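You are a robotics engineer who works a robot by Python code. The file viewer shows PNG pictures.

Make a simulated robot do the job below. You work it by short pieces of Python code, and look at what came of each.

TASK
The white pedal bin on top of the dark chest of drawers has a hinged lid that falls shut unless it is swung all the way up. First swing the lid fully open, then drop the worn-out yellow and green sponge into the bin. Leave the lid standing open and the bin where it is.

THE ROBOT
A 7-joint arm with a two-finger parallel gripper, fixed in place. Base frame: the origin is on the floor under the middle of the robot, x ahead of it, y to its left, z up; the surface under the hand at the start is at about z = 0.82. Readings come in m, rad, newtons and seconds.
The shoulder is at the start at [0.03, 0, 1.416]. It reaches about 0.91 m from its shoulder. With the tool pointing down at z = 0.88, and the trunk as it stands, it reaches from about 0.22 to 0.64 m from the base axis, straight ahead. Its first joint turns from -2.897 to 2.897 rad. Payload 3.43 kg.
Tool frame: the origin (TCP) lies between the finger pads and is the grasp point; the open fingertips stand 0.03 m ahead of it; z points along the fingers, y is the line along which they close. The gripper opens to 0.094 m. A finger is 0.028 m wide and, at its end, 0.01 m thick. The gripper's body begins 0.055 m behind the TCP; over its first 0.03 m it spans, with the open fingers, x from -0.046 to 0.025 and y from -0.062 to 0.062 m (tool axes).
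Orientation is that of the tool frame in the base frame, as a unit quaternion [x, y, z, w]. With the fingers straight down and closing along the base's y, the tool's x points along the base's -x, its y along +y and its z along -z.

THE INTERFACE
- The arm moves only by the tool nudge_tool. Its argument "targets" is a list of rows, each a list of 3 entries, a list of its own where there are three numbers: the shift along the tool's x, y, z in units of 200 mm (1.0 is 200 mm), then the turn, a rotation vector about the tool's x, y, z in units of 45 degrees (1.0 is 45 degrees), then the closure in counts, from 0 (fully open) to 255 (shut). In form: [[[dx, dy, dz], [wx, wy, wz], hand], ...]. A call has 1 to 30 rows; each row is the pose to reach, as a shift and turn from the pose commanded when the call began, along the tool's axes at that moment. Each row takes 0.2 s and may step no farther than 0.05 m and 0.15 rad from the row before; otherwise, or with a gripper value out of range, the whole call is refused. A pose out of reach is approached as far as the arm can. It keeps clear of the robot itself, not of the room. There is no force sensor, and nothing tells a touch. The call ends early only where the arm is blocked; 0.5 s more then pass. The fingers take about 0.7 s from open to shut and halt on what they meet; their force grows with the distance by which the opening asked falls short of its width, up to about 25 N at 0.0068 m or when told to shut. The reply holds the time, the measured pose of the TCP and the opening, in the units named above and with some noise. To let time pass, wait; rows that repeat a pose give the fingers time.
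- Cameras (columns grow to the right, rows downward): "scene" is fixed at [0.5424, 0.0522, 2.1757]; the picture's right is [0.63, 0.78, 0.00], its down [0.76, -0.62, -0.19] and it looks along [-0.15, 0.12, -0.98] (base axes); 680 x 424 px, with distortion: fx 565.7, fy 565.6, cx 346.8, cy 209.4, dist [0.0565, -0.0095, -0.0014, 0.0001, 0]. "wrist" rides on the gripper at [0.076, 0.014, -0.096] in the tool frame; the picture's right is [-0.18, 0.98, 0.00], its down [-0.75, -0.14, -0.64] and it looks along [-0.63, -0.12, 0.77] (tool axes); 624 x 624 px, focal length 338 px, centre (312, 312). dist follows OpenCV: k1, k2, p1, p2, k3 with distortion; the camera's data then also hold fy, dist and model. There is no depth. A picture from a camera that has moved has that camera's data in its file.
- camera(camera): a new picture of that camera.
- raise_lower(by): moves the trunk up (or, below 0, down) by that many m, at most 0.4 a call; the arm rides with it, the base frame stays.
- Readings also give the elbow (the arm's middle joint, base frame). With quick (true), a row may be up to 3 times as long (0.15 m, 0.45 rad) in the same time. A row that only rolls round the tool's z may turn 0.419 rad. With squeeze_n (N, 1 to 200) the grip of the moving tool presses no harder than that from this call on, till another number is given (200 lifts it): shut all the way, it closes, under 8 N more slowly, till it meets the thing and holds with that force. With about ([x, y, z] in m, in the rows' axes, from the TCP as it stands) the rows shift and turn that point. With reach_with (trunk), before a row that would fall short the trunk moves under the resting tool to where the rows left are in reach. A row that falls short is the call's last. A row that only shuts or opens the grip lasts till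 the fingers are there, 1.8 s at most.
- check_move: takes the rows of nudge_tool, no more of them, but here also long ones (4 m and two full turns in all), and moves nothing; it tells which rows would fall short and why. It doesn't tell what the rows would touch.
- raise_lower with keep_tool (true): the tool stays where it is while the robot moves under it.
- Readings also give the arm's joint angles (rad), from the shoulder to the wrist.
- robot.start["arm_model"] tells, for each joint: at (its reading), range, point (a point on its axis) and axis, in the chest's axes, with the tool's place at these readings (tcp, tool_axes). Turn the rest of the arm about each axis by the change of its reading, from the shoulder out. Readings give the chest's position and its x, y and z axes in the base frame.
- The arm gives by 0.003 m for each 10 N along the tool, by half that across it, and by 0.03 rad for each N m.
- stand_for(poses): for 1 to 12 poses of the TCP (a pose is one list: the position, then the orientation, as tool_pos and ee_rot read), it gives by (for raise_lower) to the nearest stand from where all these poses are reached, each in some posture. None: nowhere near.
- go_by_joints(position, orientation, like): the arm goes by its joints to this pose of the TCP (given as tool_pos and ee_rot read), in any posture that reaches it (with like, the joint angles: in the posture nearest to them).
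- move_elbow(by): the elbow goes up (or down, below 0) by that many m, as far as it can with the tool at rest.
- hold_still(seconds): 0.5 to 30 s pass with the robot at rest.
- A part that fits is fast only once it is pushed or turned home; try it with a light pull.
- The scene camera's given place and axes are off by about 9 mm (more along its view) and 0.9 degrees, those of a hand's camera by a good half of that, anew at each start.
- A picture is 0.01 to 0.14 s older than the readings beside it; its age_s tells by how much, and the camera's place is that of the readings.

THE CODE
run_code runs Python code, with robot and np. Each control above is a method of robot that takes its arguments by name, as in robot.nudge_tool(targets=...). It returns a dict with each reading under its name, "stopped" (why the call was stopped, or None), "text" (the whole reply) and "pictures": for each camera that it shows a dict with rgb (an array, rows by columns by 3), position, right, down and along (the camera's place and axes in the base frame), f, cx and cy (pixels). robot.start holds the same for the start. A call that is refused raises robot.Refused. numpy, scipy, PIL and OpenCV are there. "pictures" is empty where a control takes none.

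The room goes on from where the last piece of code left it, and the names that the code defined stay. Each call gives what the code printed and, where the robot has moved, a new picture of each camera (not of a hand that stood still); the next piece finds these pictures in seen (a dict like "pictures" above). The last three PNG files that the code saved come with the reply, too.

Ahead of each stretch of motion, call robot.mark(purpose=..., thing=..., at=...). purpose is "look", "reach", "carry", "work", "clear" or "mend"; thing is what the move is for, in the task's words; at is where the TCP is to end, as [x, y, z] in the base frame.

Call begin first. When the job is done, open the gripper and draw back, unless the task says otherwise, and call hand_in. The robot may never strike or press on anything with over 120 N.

Request:
begin()

```text
The code runs in /workdir/runs/start0.
time: 0.0
tool_pos: [0.3957, 0.2693, 1.5812]
ee_rot: [0.0, 1.0, -0.001, -0.001]
grip_width: 0.094
joint angles: [-0.651, 0.218, -0.021, 1.393, 0.005, 1.531, 0.63]
elbow: [0.1224, 0.0723, 1.7655]
trunk travel left (down, up): [-0.425, 0.165]
chest position: [0.0003, 0.0005, 1.415]
chest axes: [[1.0, -0.0002, -0.0002], [0.0002, 1.0, -0.0001], [0.0002, 0.0001, 1.0]]
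at 0 s; pictures: scene, wrist
```

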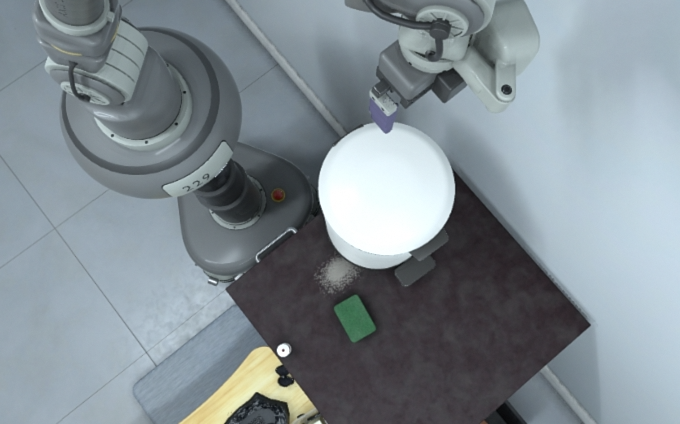

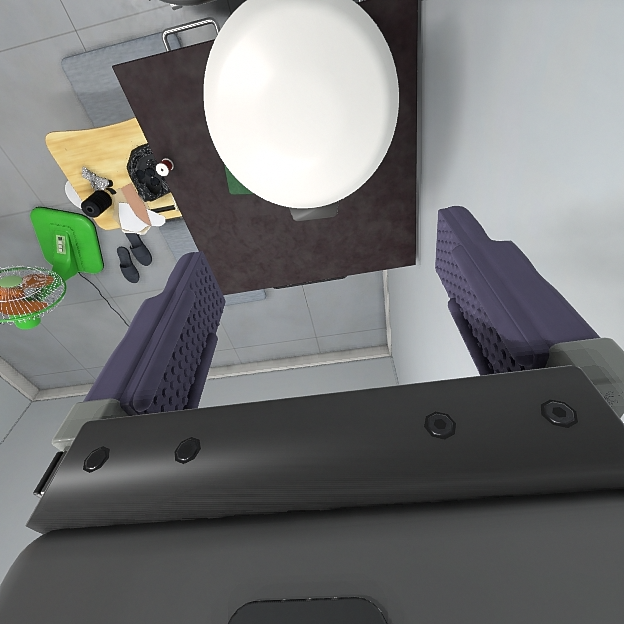

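```python
import numpy as np, cv2
from PIL import Image
s=robot.start
for k,v in s.items():
    if k not in('pictures',): print(k, v)
for c,p in s['pictures'].items():
    print(c,{k:v for k,v in p.items() if k!='rgb'})
sc=s['pictures']['scene']['rgb']; wr=s['pictures']['wrist']['rgb']
Image.fromarray(sc[90:370,260:520]).resize((260*4,280*4),Image.LANCZOS).save('a.png')
Image.fromarray(wr[0:320,120:460]).resize((340*3,320*3),Image.LANCZOS).save('b.png')
```

```text
stopped None
text time: 0.0
tool_pos: [0.3957, 0.2693, 1.5812]
ee_rot: [0.0, 1.0, -0.001, -0.001]
grip_width: 0.094
joint angles: [-0.651, 0.218, -0.021, 1.393, 0.005, 1.531, 0.63]
elbow: [0.1224, 0.0723, 1.7655]
trunk travel left (down, up): [-0.425, 0.165]
chest position: [0.0003, 0.0005, 1.415]
chest axes: [[1.0, -0.0002, -0.0002], [0.0002, 1.0, -0.0001], [0.0002, 0.0001, 1.0]]
time 0.0
tool_pos [0.3957, 0.2693, 1.5812]
ee_rot [0.0, 1.0, -0.001, -0.001]
grip_width 0.094
joint angles [-0.651, 0.218, -0.021, 1.393, 0.005, 1.531, 0.63]
elbow [0.1224, 0.0723, 1.7655]
trunk travel left (down, up) [-0.425, 0.165]
chest position [0.0003, 0.0005, 1.415]
chest axes [[1.0, -0.0002, -0.0002], [0.0002, 1.0, -0.0001], [0.0002, 0.0001, 1.0]]
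arm_model {'at': [-0.65014, 0.21869, -0.02059, 1.39207, 0.00436, 1.53065, 0.63006], 'range': [[-2.86234, 2.86234], [-1.46608, 2.05949], [-2.56563, 2.56563], [0.03491, 2.56563], [-2.86234, 2.86234], [-2.00713, 2.00713], [-3.00197, 3.00197]], 'point': [[0.0298, -0.0001, -0.1654], [0.0298, -0.0001, 0.0002], [0.0486, 0.0142, 0.1068], [0.1222, 0.0692, 0.3475], [0.2101, 0.1335, 0.3807], [0.3946, 0.268, 0.3716], [0.3946, 0.268, 0.3016]], 'axis': [[0.0002, 0.0001, -1.0], [-0.6053, 0.796, 0.0], [0.1726, 0.1313, 0.9762], [-0.5892, 0.808, -0.0045], [0.8074, 0.5886, -0.0398], [-0.5891, 0.8081, -0.0001], [0.0002, 0.0001, -1.0]], 'slides': [False, False, False, False, False, False, False], 'tcp': [0.3947, 0.268, 0.1666], 'tool_axes': [[-1.0, 0.0002, -0.0002], [0.0002, 1.0, 0.0001], [0.0002, 0.0001, -1.0]]}
scene {'position': array([0.5424, 0.0522, 2.1757]), 'right': array([0.6301, 0.7765, 0.    ]), 'down': array([ 0.7621, -0.6184, -0.1917]), 'along': array([-0.1488,  0.1208, -0.9815]), 'f': 565.7, 'cx': 346.8, 'cy': 209.4, 'fy': 565.6, 'dist': array([ 0.0565, -0.0095, -0.0014,  0.0001,  0.    ]), 'model': 'radial', 'age_s': 0.019}
wrist {'position': array([0.3188, 0.2816, 1.6777]), 'right': array([ 0.1857,  0.9826, -0.    ]), 'down': array([ 0.7539, -0.1424,  0.6414]), 'along': array([ 0.6302, -0.1191, -0.7671]), 'f': 337.6, 'cx': 312.0, 'cy': 312.0, 'age_s': 0.025}
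at 0 s; pictures: a.png, b.png
```

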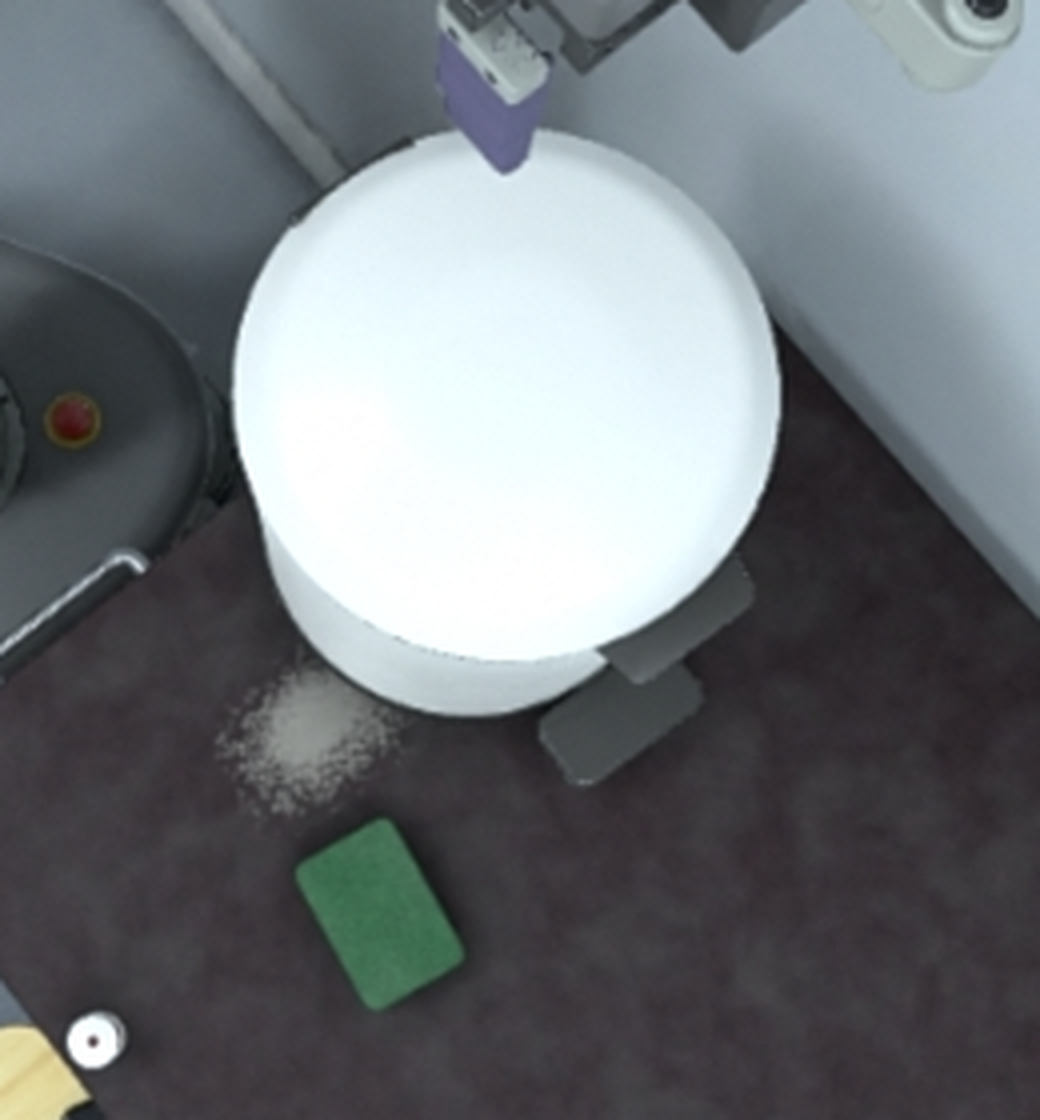

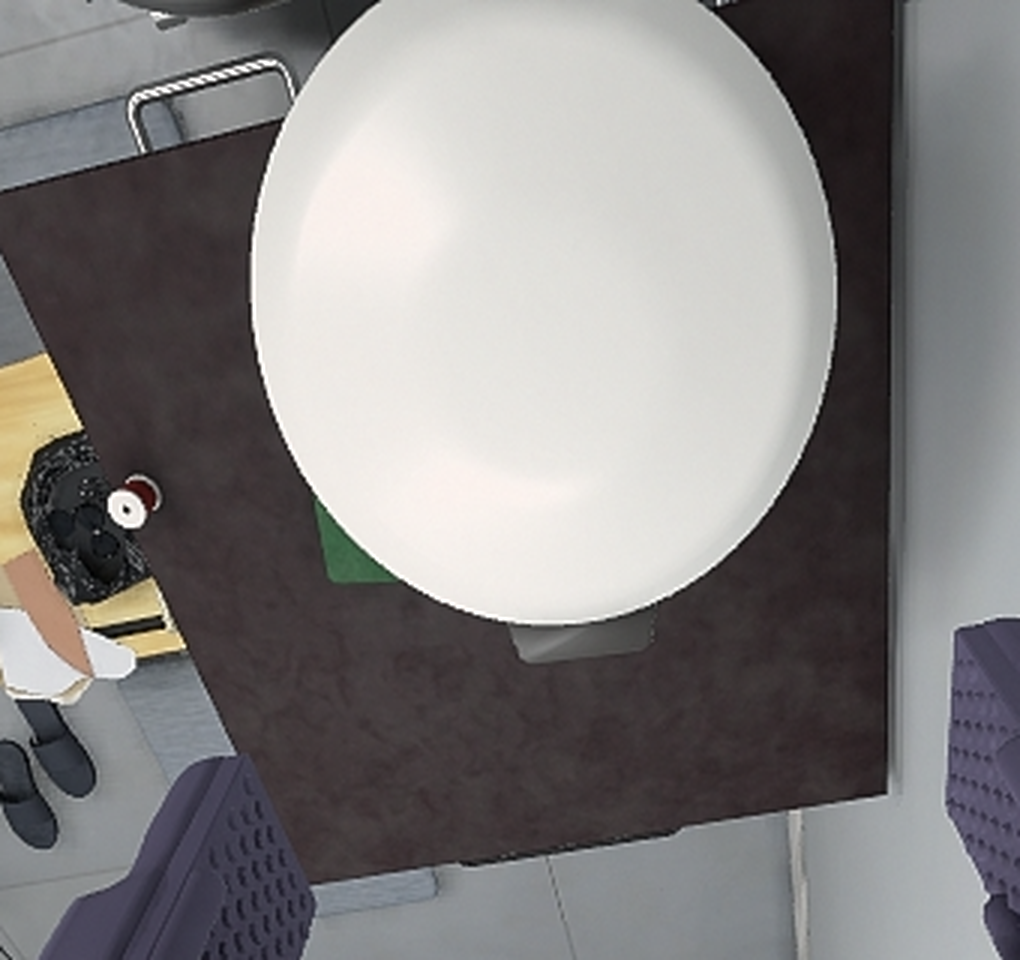

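```python
from scipy.spatial.transform import Rotation as Rot
from scipy.optimize import least_squares
def ray(p,u,v):
    K=np.array([[p['f'],0,p['cx']],[0,p.get('fy',p['f']),p['cy']],[0,0,1]])
    d=p.get('dist',None)
    x,y=cv2.undistortPoints(np.array([[[u,v]]],float),K,None if d is None else np.array(d,float))[0,0]
    r=x*np.array(p['right'])+y*np.array(p['down'])+np.array(p['along'])
    return np.array(p['position']),r/np.linalg.norm(r)
def onz(p,u,v,z):
    o,r=ray(p,u,v); return o+r*(z-o[2])/r[2]
def proj(p,P):
    P=np.atleast_2d(P)-np.array(p['position'])
    c=np.stack([P@p['right'],P@p['down'],P@p['along']],1)
    K=np.array([[p['f'],0,p['cx']],[0,p.get('fy',p['f']),p['cy']],[0,0,1]])
    d=p.get('dist',None)
    return cv2.projectPoints(c,np.zeros(3),np.zeros(3),K,np.zeros(5) if d is None else np.array(d,float))[0][:,0]
def tri(*obs):
    A=np.zeros((3,3));b=np.zeros(3);rs=[]
    for p,u,v in obs:
        o,r=ray(p,u,v);M=np.eye(3)-np.outer(r,r);A+=M;b+=M@o;rs.append((o,M))
    X=np.linalg.solve(A,b)
    return X.round(4),[round(np.linalg.norm(M@(X-o)),4) for o,M in rs]
S0=s['pictures']['scene'];W0=s['pictures']['wrist']
a=lambda x,y:(260+x/4-.375,90+y/4-.375)
b=lambda x,y:(120+x/3-.33,y/3-.33)
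print('tab L',tri((S0,*a(637,686)),(W0,*b(523,664))))
print('tab R',tri((S0,*a(757,600)),(W0,*b(654,650))))
print('spool',tri((S0,*a(93,1042)),(W0,*b(126,509))))
print('chest corner near right',tri((S0,226,289),(W0,112,66)))
print('chest corner far left',tri((S0,590,325),(W0,416,264)))
print('sponge',tri((S0,*a(374,1012)),(W0,*b(328,583))))
for z in(0.82,):
    for nm,pt in dict(s1=a(293,872),s2=a(388,815),s3=a(467,958),s4=a(374,1013),ped1=a(585,788),ped2=a(706,703),c1=(226,289),c2=(590,325)).items(): print(nm,onz(S0,*pt,z).round(3))
Image.fromarray(sc[215:300,380:465]).resize((85*10,85*10),Image.BICUBIC).save('a.png')
Image.fromarray(sc[105:175,310:400]).resize((90*10,70*10),Image.BICUBIC).save('b.png')
Image.fromarray(wr[190:240,275:355]).resize((80*10,50*10),Image.BICUBIC).save('c.png')
```

```text
tab L (array([0.542 , 0.2129, 1.1783]), [np.float64(0.0025), np.float64(0.0025)])
tab R (array([0.5472, 0.2805, 1.1759]), [np.float64(0.0012), np.float64(0.0012)])
spool (array([ 0.5002, -0.1025,  0.8696]), [np.float64(0.004), np.float64(0.004)])
chest corner near right (array([ 0.3034, -0.1247,  0.8332]), [np.float64(0.0051), np.float64(0.0051)])
chest corner far left (array([0.9095, 0.4895, 0.8041]), [np.float64(0.0004), np.float64(0.0004)])
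sponge (array([0.5869, 0.0286, 0.8606]), [np.float64(0.0047), np.float64(0.0047)])
s1 [0.5   0.045 0.82 ]
s2 [0.509 0.109 0.82 ]
s3 [0.602 0.093 0.82 ]
s4 [0.592 0.031 0.82 ]
ped1 [0.57 0.21 0.82]
ped2 [0.577 0.299 0.82 ]
c1 [ 0.306 -0.124  0.82 ]
c2 [0.905 0.485 0.82 ]
at 0 s; pictures: a.png, b.png, c.png
```

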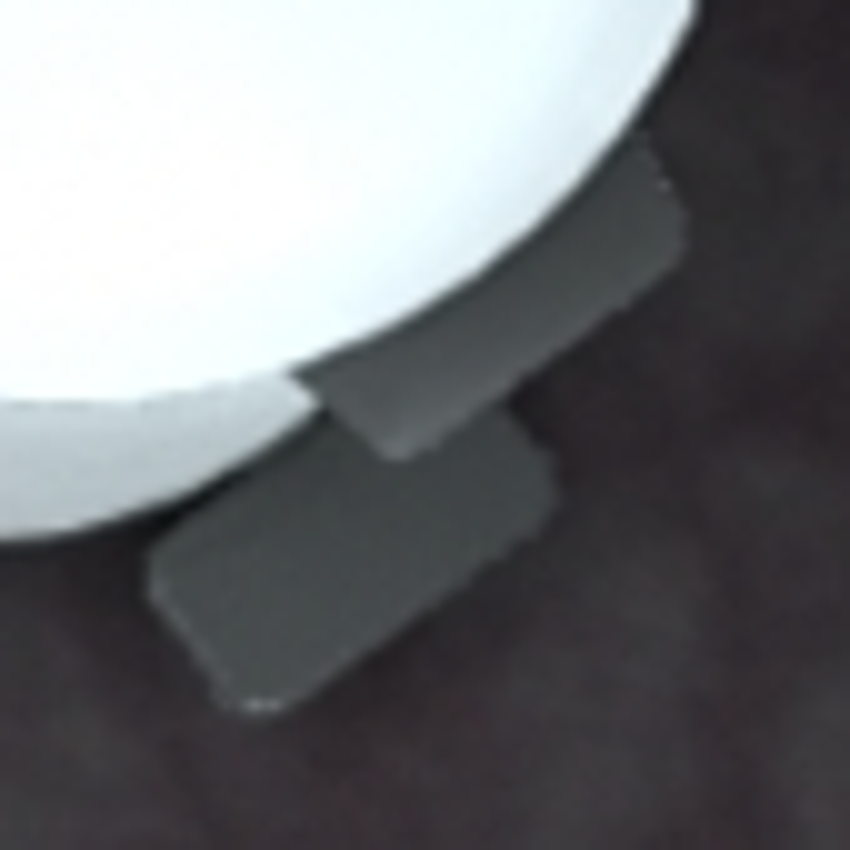

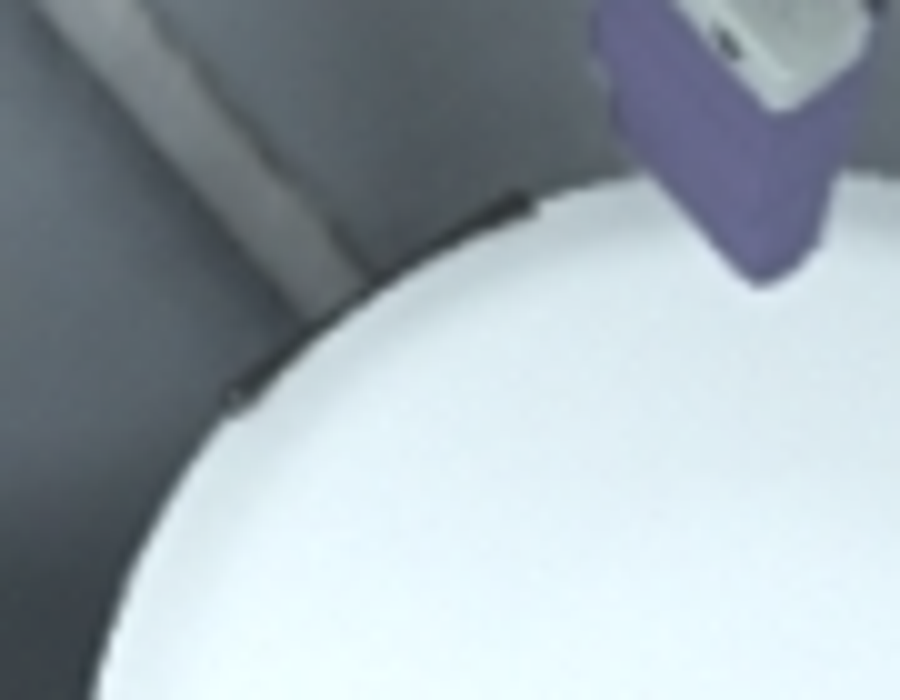

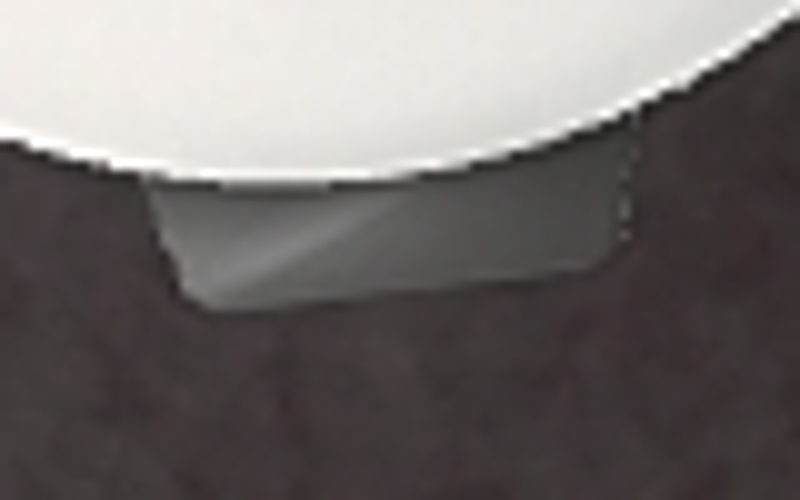

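```python
def contour(img,seed,thr):
    g=img.astype(float).mean(2)
    m=(g>thr).astype(np.uint8)
    n,l=cv2.connectedComponents(m)
    m=(l==l[seed[1],seed[0]]).astype(np.uint8)
    c=max(cv2.findContours(m,cv2.RETR_EXTERNAL,cv2.CHAIN_APPROX_NONE)[0],key=len)[:,0]
    return c
cw=contour(wr,(300,100),130)
cw=cw[(cw[:,1]>12)&(cw[:,0]>190)&(cw[:,0]<405)&(cw[:,1]<215)]
# scene points by radial edges
g=cv2.GaussianBlur(sc.astype(float).mean(2),(0,0),0.6)
from scipy.ndimage import map_coordinates
pts=[]
for ang in np.radians(np.arange(0,360,4)):
    r=np.arange(60,75,.1);u=386.5+r*np.cos(ang);v=188.5+r*np.sin(ang)
    pr=map_coordinates(g,[v,u],order=1);d=np.gradient(pr);i=d.argmin()
    pts.append((u[i],v[i],d[i]))
pts=np.array(pts);cs=pts[pts[:,2]<-2][:,:2]
print(len(cs),len(cw))
def res(x,sets):
    out=[]
    for p,c in sets:
        P=np.array([onz(p,u,v,x[2]) for u,v in c]); out+=list((np.hypot(P[:,0]-x[0],P[:,1]-x[1])-x[3]))
    return np.array(out)
r=least_squares(res,[.4,.25,1.18,.12],args=([(S0,cs),(W0,cw[::5])],),loss='soft_l1',f_scale=.001);print(r.x,np.std(r.fun))
for z in (1.14,1.16,1.18,1.2):
  for p,c in[(S0,cs),(W0,cw[::5])]:
    q=least_squares(lambda x:res([x[0],x[1],z,x[2]],[(p,c)]),[.4,.25,.12],loss='soft_l1',f_scale=.001);print(z,q.x.round(4),np.std(q.fun).round(4))
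for z in (1.16,1.18):
  print('hinge',onz(S0,310+22.2,105+39,z),onz(S0,310+52,105+18.5,z))
  print('tab s',onz(S0,380+39,215+46.5,z),onz(S0,380+69.5,215+23.5,z),onz(S0,380+28,215+37,z),onz(S0,380+63.5,215+13,z))
  print('tab w',onz(W0,275+18.5,190+31,z),onz(W0,275+62,190+26,z))
# bottom circle of the bin
for pt in [(268,560),(300,640),(380,695),(470,716),(540,705)]: print(onz(S0,*a(*pt),0.83).round(3))
print(onz(W0,418,20,.82),onz(W0,416,264,.82),onz(W0,422,100,.82))
```

```text
78 557
[0.40054947 0.25212072 1.17683531 0.12455642] 0.006934932795035762
1.14 [0.3979 0.2642 0.1284] 0.0037
1.14 [0.4053 0.2492 0.1339] 0.0079
1.16 [0.4007 0.2601 0.1259] 0.0037
1.16 [0.402  0.2504 0.1289] 0.0076
1.18 [0.4035 0.256  0.1234] 0.0036
1.18 [0.3988 0.2516 0.124 ] 0.0073
1.2 [0.4063 0.2519 0.1209] 0.0035
1.2 [0.3956 0.2528 0.119 ] 0.007
hinge [0.27448583 0.23450664 1.16      ] [0.27855266 0.30319006 1.16      ]
tab s [0.54409798 0.21776724 1.16      ] [0.54705967 0.28755582 1.16      ] [0.51862284 0.21352242 1.16      ] [0.52572533 0.29176515 1.16      ]
tab w [0.54835871 0.20749029 1.16      ] [0.55302039 0.27841389 1.16      ]
hinge [0.27976129 0.23091687 1.18      ] [0.28374804 0.29824786 1.18      ]
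tab s [0.54406455 0.21450708 1.18      ] [0.54696791 0.28292147 1.18      ] [0.51909104 0.21034584 1.18      ] [0.52605367 0.28704791 1.18      ]
tab w [0.5394903  0.21035332 1.18      ] [0.54397189 0.27853698 1.18      ]
[0.346 0.149 0.83 ]
[0.396 0.133 0.83 ]
[0.452 0.15  0.83 ]
[0.495 0.183 0.83 ]
[0.516 0.22  0.83 ]
[0.34244195 0.48442171 0.82      ] [0.89861483 0.48530198 0.82      ] [0.47810432 0.49456824 0.82      ]
at 0 s; pictures: none, as the robot has not moved
```

```python
def edge(p,x,rr=0.012):
    g=cv2.GaussianBlur(p['rgb'].astype(float).mean(2),(0,0),0.5);out=[]
    for ang in np.radians(np.arange(0,360,3)):
        rs=np.linspace(x[3]-rr,x[3]+rr,120)
        uv=proj(p,np.stack([x[0]+rs*np.cos(ang),x[1]+rs*np.sin(ang),0*rs+x[2]],1))
        if uv.min()<2: continue
        pr=map_coordinates(g,[uv[:,1],uv[:,0]],order=1);d=np.convolve(np.gradient(pr),np.ones(5)/5,'same');i=d.argmin()
        if pr[max(i-20,0)]-pr[min(i+20,119)]>40: out.append(uv[i])
    return np.array(out)
x=r.x
cs=edge(S0,x);cw2=edge(W0,x)
r=least_squares(res,x,args=([(S0,cs),(W0,cw2)],),loss='cauchy',f_scale=.001);print(r.x,np.median(abs(r.fun)))
for z in (1.16,1.17,1.18,1.19):
  for p,c in[(S0,cs),(W0,cw2)]:
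    q=least_squares(lambda x:res([x[0],x[1],z,x[2]],[(p,c)]),[.4,.25,.12],loss='cauchy',f_scale=.001);print(z,q.x.round(4),np.median(abs(q.fun)).round(4))
def ov(p,Ps,box,k,name,pts=None):
    x0,y0,x1,y1=box
    im=cv2.resize(p['rgb'][y0:y1,x0:x1],None,fx=k,fy=k,interpolation=cv2.INTER_CUBIC).copy()
    for P in Ps:
        for u,v in proj(p,P): cv2.circle(im,(int((u-x0+.5)*k),int((v-y0+.5)*k)),2,(255,0,0),-1)
    if pts is not None:
        for u,v in pts: cv2.circle(im,(int((u-x0+.5)*k),int((v-y0+.5)*k)),2,(0,0,255),-1)
    Image.fromarray(im).save(name)
t=np.radians(np.arange(0,360,5));circ=lambda x:np.stack([x[0]+x[3]*np.cos(t),x[1]+x[3]*np.sin(t),0*t+x[2]],1)
ov(S0,[circ(r.x)],(300,100,480,300),5,'a.png',cs);ov(W0,[circ(r.x)],(180,0,420,240),4,'b.png',cw2)
```

```text
[0.40049023 0.25200444 1.17579536 0.12516777] 0.0008259456229263579
1.16 [0.4006 0.2603 0.1259] 0.0003
1.16 [0.4028 0.2509 0.1292] 0.0002
1.17 [0.402  0.2582 0.1246] 0.0003
1.17 [0.4011 0.2515 0.1267] 0.0002
1.18 [0.4034 0.2562 0.1234] 0.0003
1.18 [0.3995 0.252  0.1242] 0.0002
1.19 [0.4048 0.2541 0.1221] 0.0003
1.19 [0.3979 0.2526 0.1217] 0.0002
at 0 s; pictures: a.png, b.png
```

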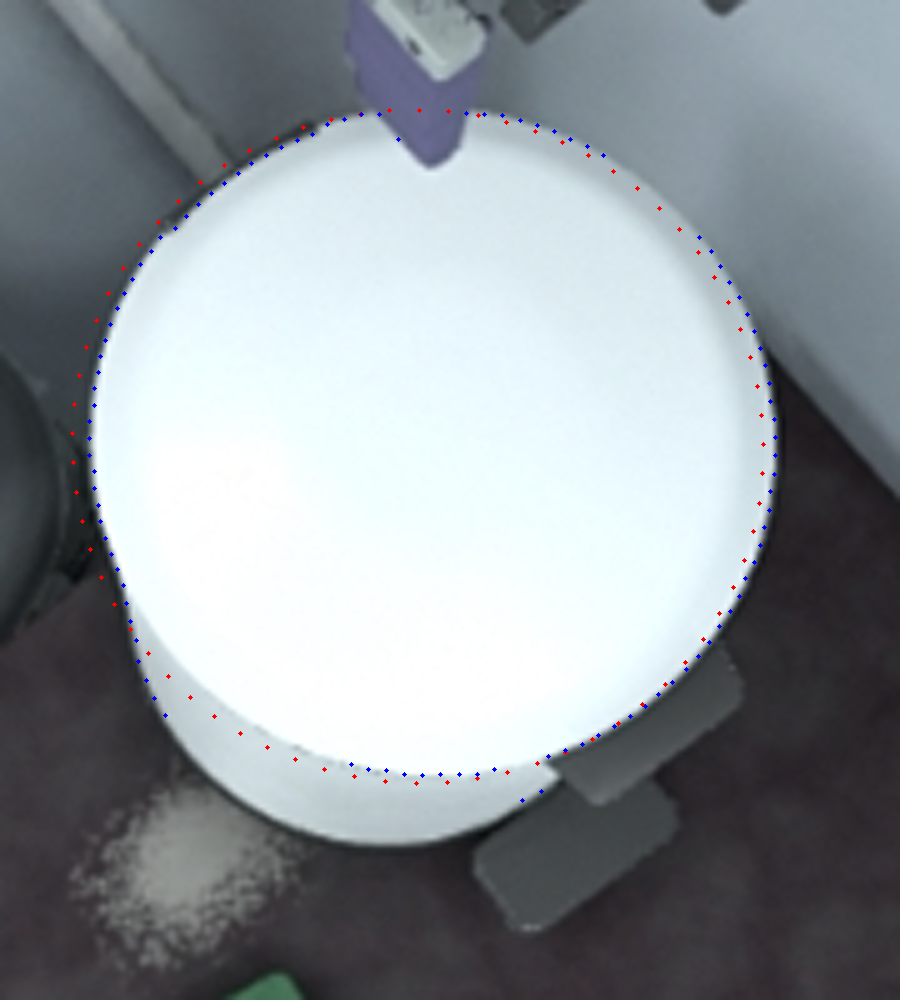

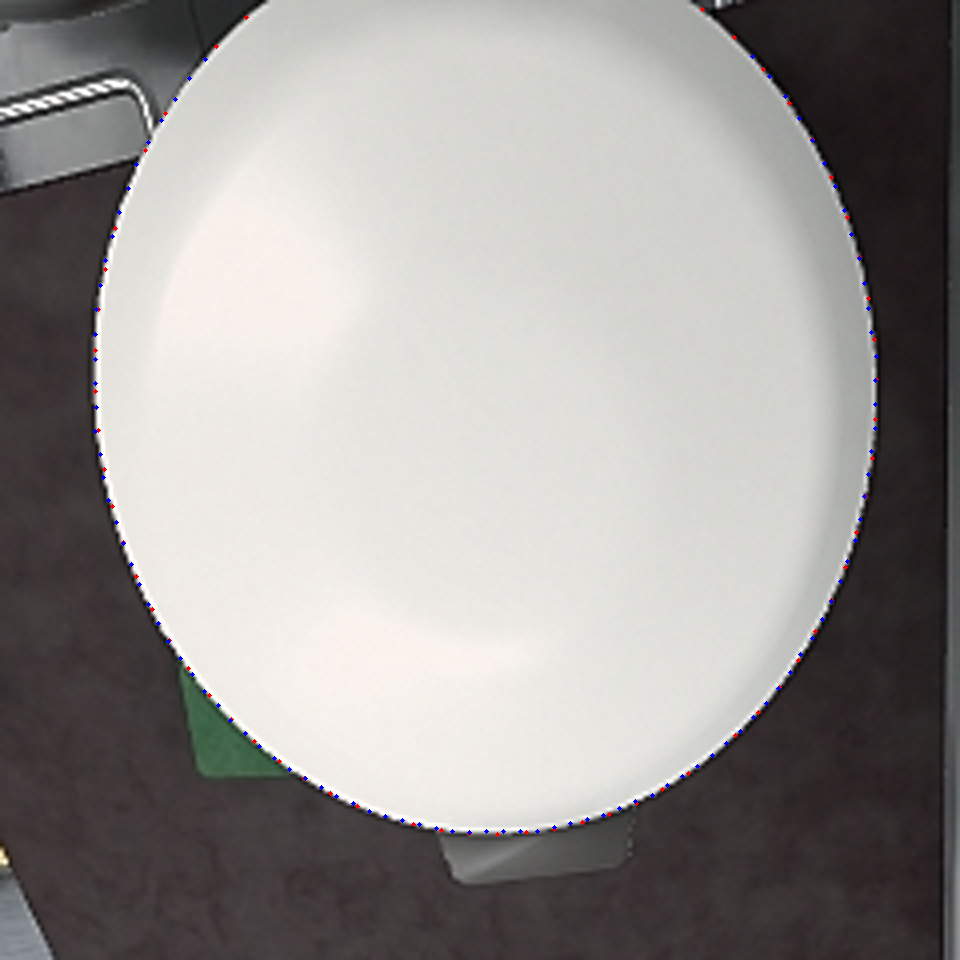

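```python
am=s['arm_model']
def fk(q,chest=np.array([0,0,1.415])):
    R=np.eye(3);tt=np.zeros(3);pts=[]
    for i in range(7):
        p=np.array(am['point'][i]);ax=np.array(am['axis'][i]);ax=ax/np.linalg.norm(ax)
        pts.append(R@p+tt+chest)
        Ri=Rot.from_rotvec(ax*(q[i]-am['at'][i])).as_matrix()
        tt=R@(p-Ri@p)+tt;R=R@Ri
    return R@np.array(am['tcp'])+tt+chest,R@np.array(am['tool_axes']).T,np.array(pts)
P,R,pts=fk(s['joint angles']);print(P,R,pts)
ov(S0,[pts,[P],[W0['position']],[P+[0,-.047,-.03]]],(300,0,580,170),4,'a.png')
print(proj(S0,pts),proj(S0,W0['position']))
import inspect
print([m for m in dir(robot) if not m.startswith('_')])
```

```text
[0.39420608 0.26807321 1.58159928] [[-9.99999813e-01 -2.89896642e-04 -6.08054846e-04]
 [-2.90043938e-04  9.99999961e-01  2.09310787e-04]
 [ 6.07974133e-04  2.09447090e-04 -9.99999818e-01]] [[ 2.98000000e-02 -1.00000000e-04  1.24960000e+00]
 [ 2.97999857e-02 -9.99715229e-05  1.41520000e+00]
 [ 4.85291566e-02  1.41716336e-02  1.52181627e+00]
 [ 1.21958740e-01  6.91218755e-02  1.76257968e+00]
 [ 2.09834364e-01  1.33468581e-01  1.79575371e+00]
 [ 3.94271724e-01  2.68050775e-01  1.78659929e+00]
 [ 3.94215163e-01  2.68058421e-01  1.71659931e+00]]
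[[ 134.61611786  103.78280485]
 [  91.08534352   59.74308046]
 [  70.58405868   24.71458735]
 [  34.54587336 -103.17069276]
 [ 150.83746639  -99.8317758 ]
 [ 445.64299372  -19.29237492]
 [ 431.66939532   28.2669689 ]] [[385.50690428 -15.98163217]]
['Refused', 'start']
at 0 s; pictures: a.png
```

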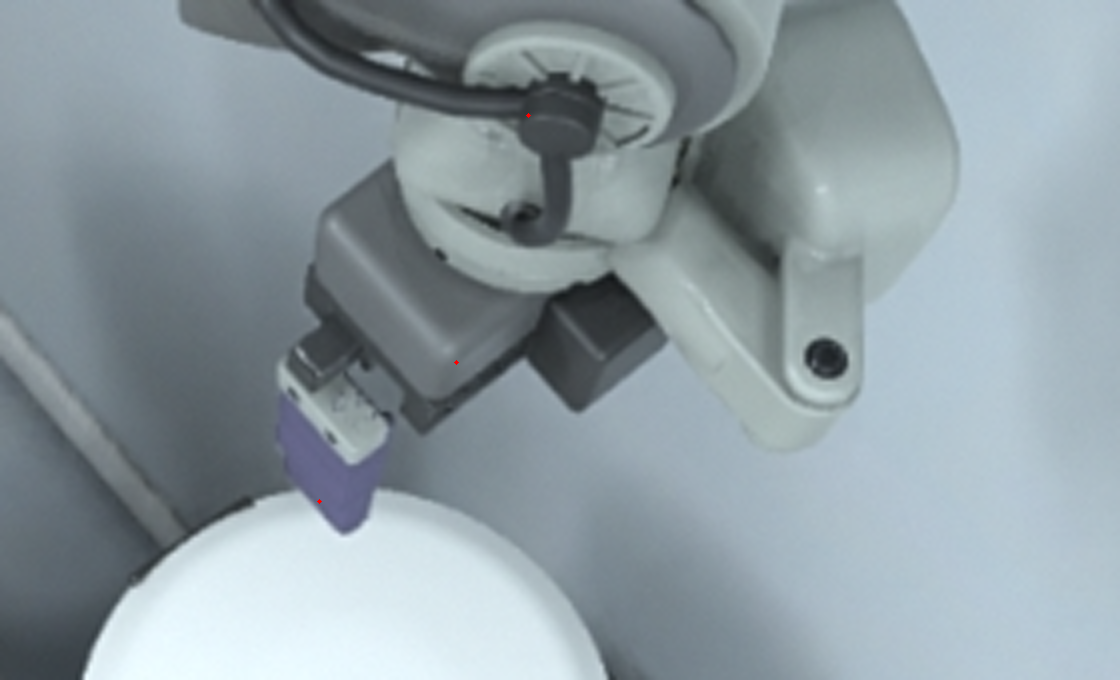

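```python
for px,z in [((500,110),1.68),((537,37),1.72),((444,102),1.66)]: print(onz(S0,*px,z).round(3))
Rdown=np.array([[-1,0,0],[0,1,0],[0,0,-1.]])
cmdP=np.array(s['tool_pos']);cmdR=Rot.from_quat(s['ee_rot']).as_matrix()
def rows_of(poses,P0=None,R0=None):
    P0=cmdP if P0 is None else P0;R0=cmdR if R0 is None else R0
    return [[(R0.T@(P-P0)/.2).tolist(),(Rot.from_matrix(R0.T@R).as_rotvec()/(np.pi/4)).tolist(),int(h)] for P,R,h in poses]
yaw=np.radians(-3.2)
Rz=lambda d:Rot.from_euler('z',d).as_matrix()
Ry=lambda d:Rot.from_euler('y',d).as_matrix()
H=np.array([0.281,0.260,1.178])
def toolR(pitch): return Rz(yaw)@Ry(-np.radians(pitch))@Rdown   # pitch>0: fingers point forward
def lidpt(th,rad,up): return H+Rz(yaw)@Ry(-np.radians(th))@np.array([rad,0,up])
poses=[(lidpt(0,.27,.09),toolR(-15),0)]+[(lidpt(th,.26,.015),toolR(-15+th*0.85),0) for th in range(0,106,15)]
for P,R,h in poses: print(P.round(3),R[:,2].round(2))
r_=robot.check_move(targets=rows_of(poses));print(r_)
```

```text
[0.484 0.281 1.68 ]
[0.459 0.331 1.72 ]
[0.441 0.254 1.66 ]
[0.551 0.245 1.268] [-0.26  0.01 -0.97]
[0.541 0.245 1.193] [-0.26  0.01 -0.97]
[0.528 0.246 1.26 ] [-0.04  0.   -1.  ]
[0.498 0.248 1.321] [ 0.18 -0.01 -0.98]
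[0.454 0.25  1.372] [ 0.39 -0.02 -0.92]
[0.398 0.253 1.411] [ 0.59 -0.03 -0.81]
[0.334 0.257 1.433] [ 0.75 -0.04 -0.66]
[0.266 0.261 1.438] [ 0.88 -0.05 -0.48]
[0.199 0.265 1.425] [ 0.96 -0.05 -0.27]
{'stopped': None, 'text': 'every row is in reach', 'every row is in reach': '', 'pictures': {}}
at 0 s; pictures: scene, wrist
```

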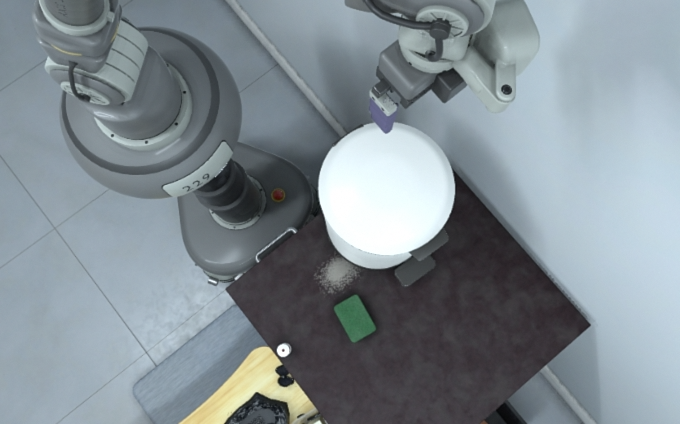

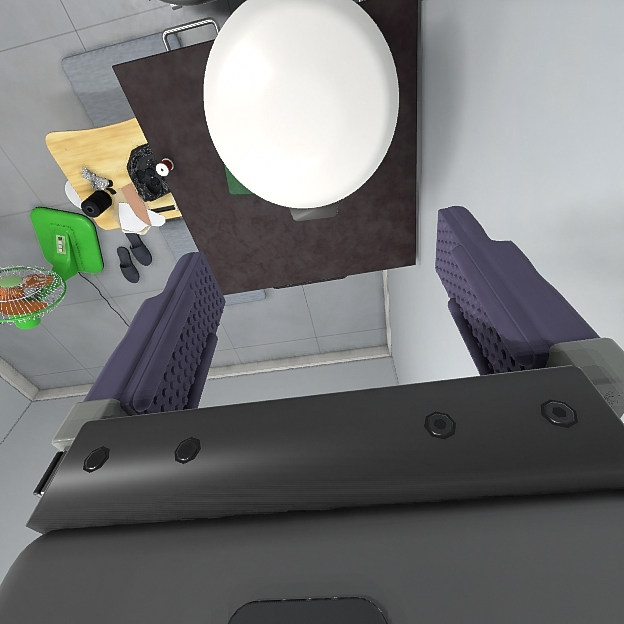

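```python
from scipy.spatial.transform import Slerp
def path(way,step=.04,astep=.12,ease=True):
    # way: list of (P,R,hand) after the commanded pose; returns evenly stepped poses
    pts=[(cmdP,cmdR,hand)]+list(way)
    L=[max(np.linalg.norm(b[0]-a[0])/step,Rot.from_matrix(a[1].T@b[1]).magnitude()/astep,1e-6) for a,b in zip(pts,pts[1:])]
    c=np.r_[0,np.cumsum(L)];n=max(1,int(np.ceil(c[-1]))+(1 if ease and c[-1]>1.5 else 0))
    w=np.ones(n)
    if ease and n>2: w[0]=w[-1]=.5
    ts=np.cumsum(w)/w.sum()*c[-1];sl=Slerp(c,Rot.from_matrix([p[1] for p in pts]));out=[]
    for t_ in ts:
        t_=min(t_,c[-1]);i=min(np.searchsorted(c,t_,'right')-1,len(L)-1);f=(t_-c[i])/L[i]
        out.append((pts[i][0]*(1-f)+pts[i+1][0]*f,sl(t_).as_matrix(),round(pts[i][2]*(1-f)+pts[i+1][2]*f)))
    return out
hand=0
def run(poses,**kw):
    global cmdP,cmdR,hand,last
    last=robot.nudge_tool(targets=rows_of(poses),**kw)
    cmdP,cmdR,hand=poses[-1]
    Rm=Rot.from_quat(last['ee_rot']).as_matrix()
    print(last['text']);print('stopped',last['stopped'],'err',(np.array(last['tool_pos'])-cmdP).round(4),Rot.from_matrix(Rm@cmdR.T).as_rotvec().round(3))
    return last
robot.mark(purpose='reach',thing='lid of the pedal bin',at=[0.541,0.245,1.193])
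run(path([(np.array([0.442,0.262,1.48]),toolR(-15),0)]));
```

```text
time: 1.4
tool_pos: [0.4422, 0.2604, 1.4814]
ee_rot: [0.027, 0.991, 0.004, -0.131]
grip_width: 0.094
joint angles: [-0.525, 0.466, -0.033, 1.346, 0.15, 1.555, 0.532]
elbow: [0.2029, 0.0981, 1.7234]
joints allow a turn about the tool's z of: [2.967, -4.189]
trunk travel left (down, up): [-0.425, 0.165]
chest position: [0.0005, 0.0006, 1.415]
chest axes: [[1.0, 0.0, -0.0003], [0.0, 1.0, -0.0001], [0.0003, 0.0001, 1.0]]
stopped None err [ 0.0002 -0.0016  0.0014] [0.001 0.001 0.001]
at 1 s; pictures: scene, wrist
```

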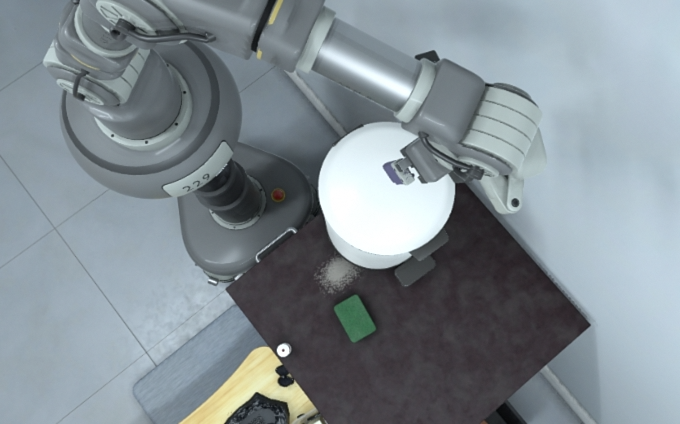

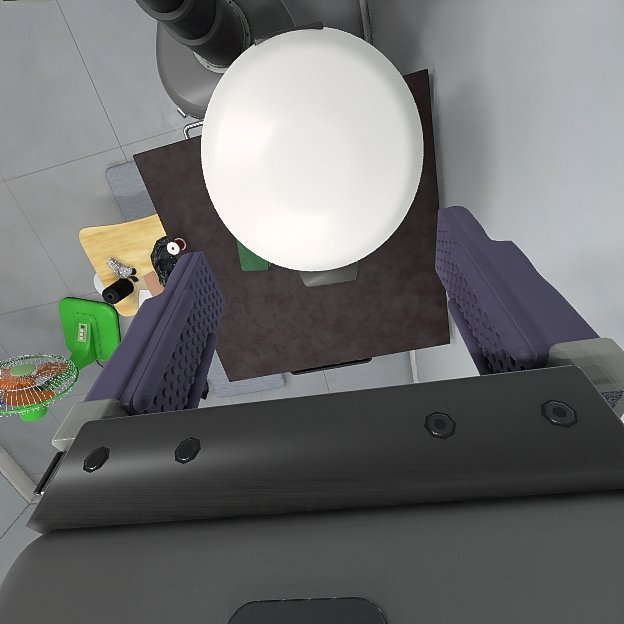

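```python
W1=seen['wrist'];S1=seen['scene']
x=r.x
cw3=edge(W1,x)
rr=least_squares(res,x,args=([(W1,cw3),(W0,cw2)],),loss='cauchy',f_scale=.001);print(rr.x,np.median(abs(rr.fun)))
for z in (1.17,1.18,1.19):
    q=least_squares(lambda x:res([x[0],x[1],z,x[2]],[(W1,cw3)]),[.4,.25,.12],loss='cauchy',f_scale=.001);print(z,q.x.round(4),np.median(abs(q.fun)).round(4))
def crop(p,box,k,name,gamma=1):
    x0,y0,x1,y1=box
    im=(255*(p['rgb'][y0:y1,x0:x1]/255.)**gamma).astype(np.uint8)
    Image.fromarray(im).resize(((x1-x0)*k,(y1-y0)*k),Image.BICUBIC).save(name)
crop(W1,(240,5,340,65),10,'a.png',.6);crop(W1,(280,245,380,305),10,'b.png',.7)
```

```text
[0.40429874 0.25011795 1.15830793 0.13048631] 0.0006682677304668261
1.17 [0.4044 0.2505 0.1274] 0.0002
1.18 [0.4042 0.2511 0.1244] 0.0002
1.19 [0.404  0.2517 0.1214] 0.0002
at 1 s; pictures: a.png, b.png
```

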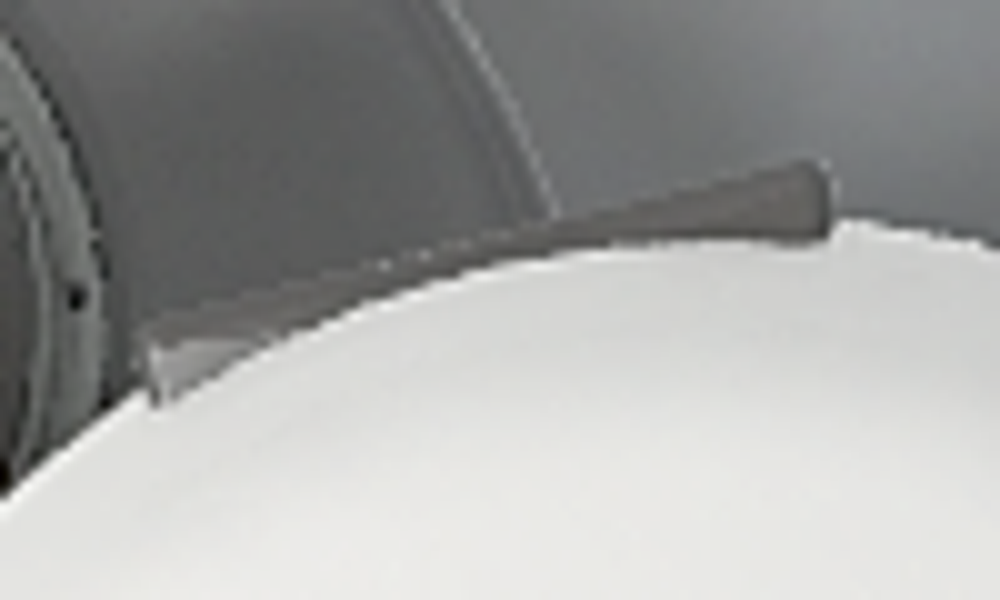

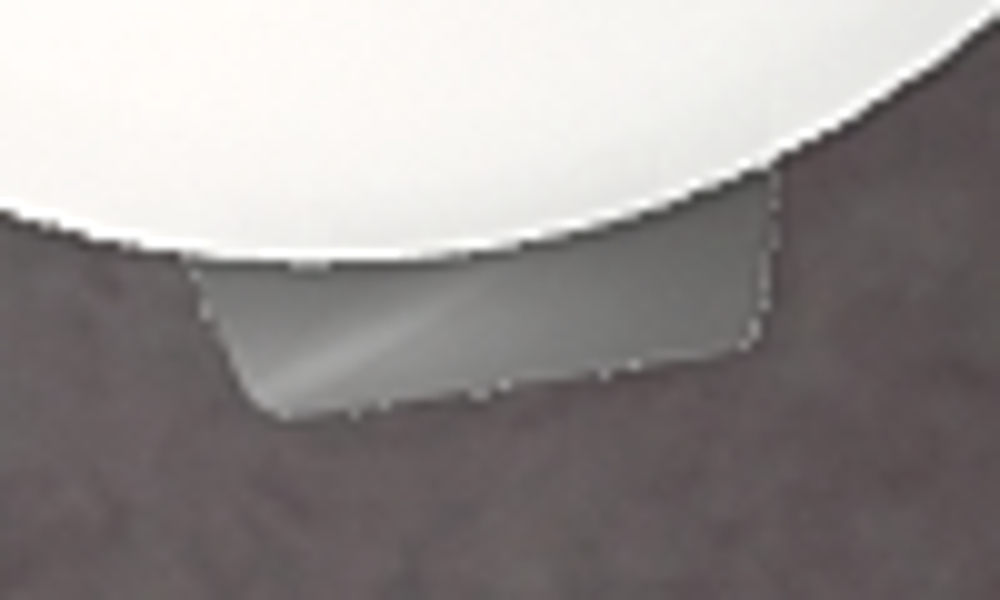

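```python
W1b=robot.camera(camera='wrist')['pictures']['wrist']
print(W1b['position'],W1['position'],W1b['along'],W1['along'])
cw4=edge(W1b,x)
for z in (1.16,1.17,1.18):
    q=least_squares(lambda x:res([x[0],x[1],z,x[2]],[(W1b,cw4)]),[.4,.25,.12],loss='cauchy',f_scale=.001);print(z,q.x.round(4))
    print(' hinge',onz(W1,240+14.5-.5,5+36.5-.5,z).round(4),onz(W1,240+83-.5,5+19.5-.5,z).round(4))
    print(' tab',[onz(W1,280+u/10-.5,245+v/10-.5,z).round(4) for u,v in[(185,255),(255,425),(757,350),(780,160)]])
print(tri((W1,305,287),(W0,275+18.5-.5,190+31-.3)),tri((W1,355.2,279.5),(W0,275+62.5-.5,190+26.5-.5)))
```

```text
[0.3973 0.2753 1.5945] [0.3973 0.2753 1.5945] [ 0.4037 -0.1413 -0.9039] [ 0.4037 -0.1413 -0.9039]
1.16 [0.4045 0.2499 0.1304]
 hinge [0.2755 0.2208 1.16  ] [0.2794 0.293  1.16  ]
 tab [array([0.5265, 0.2035, 1.16  ]), array([0.5523, 0.2068, 1.16  ]), array([0.5564, 0.2759, 1.16  ]), array([0.531 , 0.2836, 1.16  ])]
1.17 [0.4044 0.2505 0.1274]
 hinge [0.2783 0.2221 1.17  ] [0.2821 0.2926 1.17  ]
 tab [array([0.5236, 0.2051, 1.17  ]), array([0.5487, 0.2084, 1.17  ]), array([0.5528, 0.2759, 1.17  ]), array([0.5279, 0.2834, 1.17  ])]
1.18 [0.4042 0.2511 0.1244]
 hinge [0.2811 0.2233 1.18  ] [0.2849 0.2922 1.18  ]
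 tab [array([0.5206, 0.2068, 1.18  ]), array([0.5452, 0.2099, 1.18  ]), array([0.5491, 0.2759, 1.18  ]), array([0.5248, 0.2833, 1.18  ])]
(array([0.5708, 0.1989, 1.1079]), [np.float64(0.0003), np.float64(0.0003)]) (array([0.5719, 0.2771, 1.118 ]), [np.float64(0.0011), np.float64(0.0011)])
at 1 s; pictures: none, as the robot has not moved
```

```python
robot.mark(purpose='reach',thing='lid of the pedal bin',at=[0.545,0.243,1.19])
run(path([(np.array([0.562,0.242,1.258]),toolR(-15),0)]));
```

```text
time: 3.6
tool_pos: [0.5628, 0.2423, 1.2583]
ee_rot: [0.028, 0.991, 0.004, -0.131]
grip_width: 0.094
joint angles: [-0.405, 0.972, -0.037, 1.117, 0.147, 1.293, 0.38]
elbow: [0.3273, 0.1249, 1.5889]
joints allow a turn about the tool's z of: [2.967, -3.84]
trunk travel left (down, up): [-0.425, 0.165]
chest position: [0.0004, 0.0005, 1.415]
chest axes: [[1.0, 0.0, -0.0002], [0.0, 1.0, -0.0001], [0.0002, 0.0001, 1.0]]
stopped None err [0.0008 0.0003 0.0003] [ 0.001  0.001 -0.001]
at 4 s; pictures: scene, wrist
```

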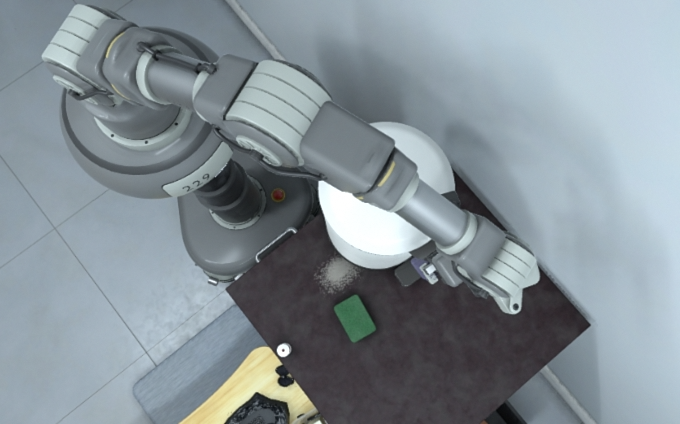

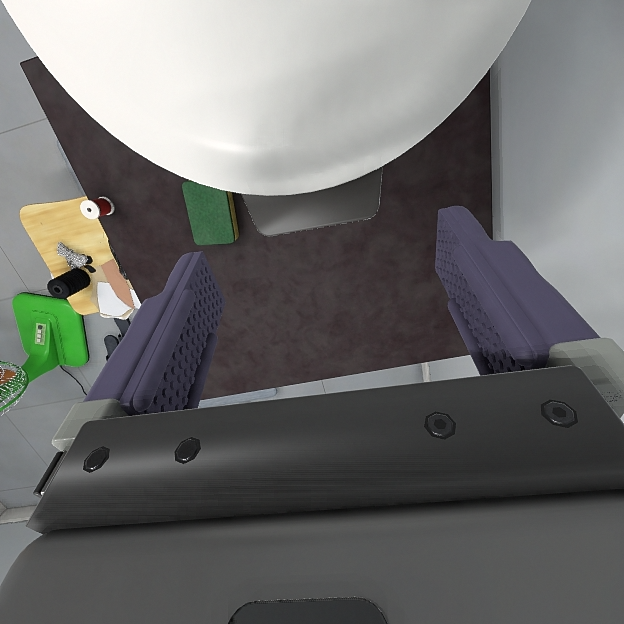

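```python
W2=seen['wrist'];S2=seen['scene'];L2=last
crop(W2,(225,150,400,250),6,'a.png',.7)
crop(W2,(150,230,250,350),8,'b.png',.7);crop(W2,(420,190,530,310),8,'c.png',.7)
cw5=edge(W2,[.404,.25,1.17,.127],.015)
for z in (1.16,1.17,1.18,1.19):
    q=least_squares(lambda x:res([x[0],x[1],z,x[2]],[(W2,cw5)]),[.4,.25,.12],loss='cauchy',f_scale=.001);print(z,q.x.round(4),np.median(abs(q.fun)).round(5))
rr=least_squares(res,x,args=([(W1,cw3),(W0,cw2),(W2,cw5)],),loss='cauchy',f_scale=.001);print(rr.x,np.median(abs(rr.fun)))
Pm=np.array(L2['tool_pos']);Rm=Rot.from_quat(L2['ee_rot']).as_matrix()
for sy in(-1,1):
    print(proj(W2,[Pm+Rm@[sx*.014,sy*yy,.03] for sx in(1,-1) for yy in (.047,.057)]).round(1))
```

```text
1.16 [0.3953 0.2501 0.1376] 9e-05
1.17 [0.401  0.2505 0.131 ] 8e-05
1.18 [0.4067 0.2508 0.1245] 8e-05
1.19 [0.4124 0.2512 0.118 ] 7e-05
[0.40414692 0.25028093 1.16401242 0.12902076] 0.0005595594967136991
[[200.5 250.4]
 [178.3 254.3]
 [223.6 301.7]
 [203.7 304.7]]
[[428.5 211.2]
 [455.1 206.7]
 [426.4 270.9]
 [449.7 267.4]]
at 4 s; pictures: a.png, b.png, c.png
```

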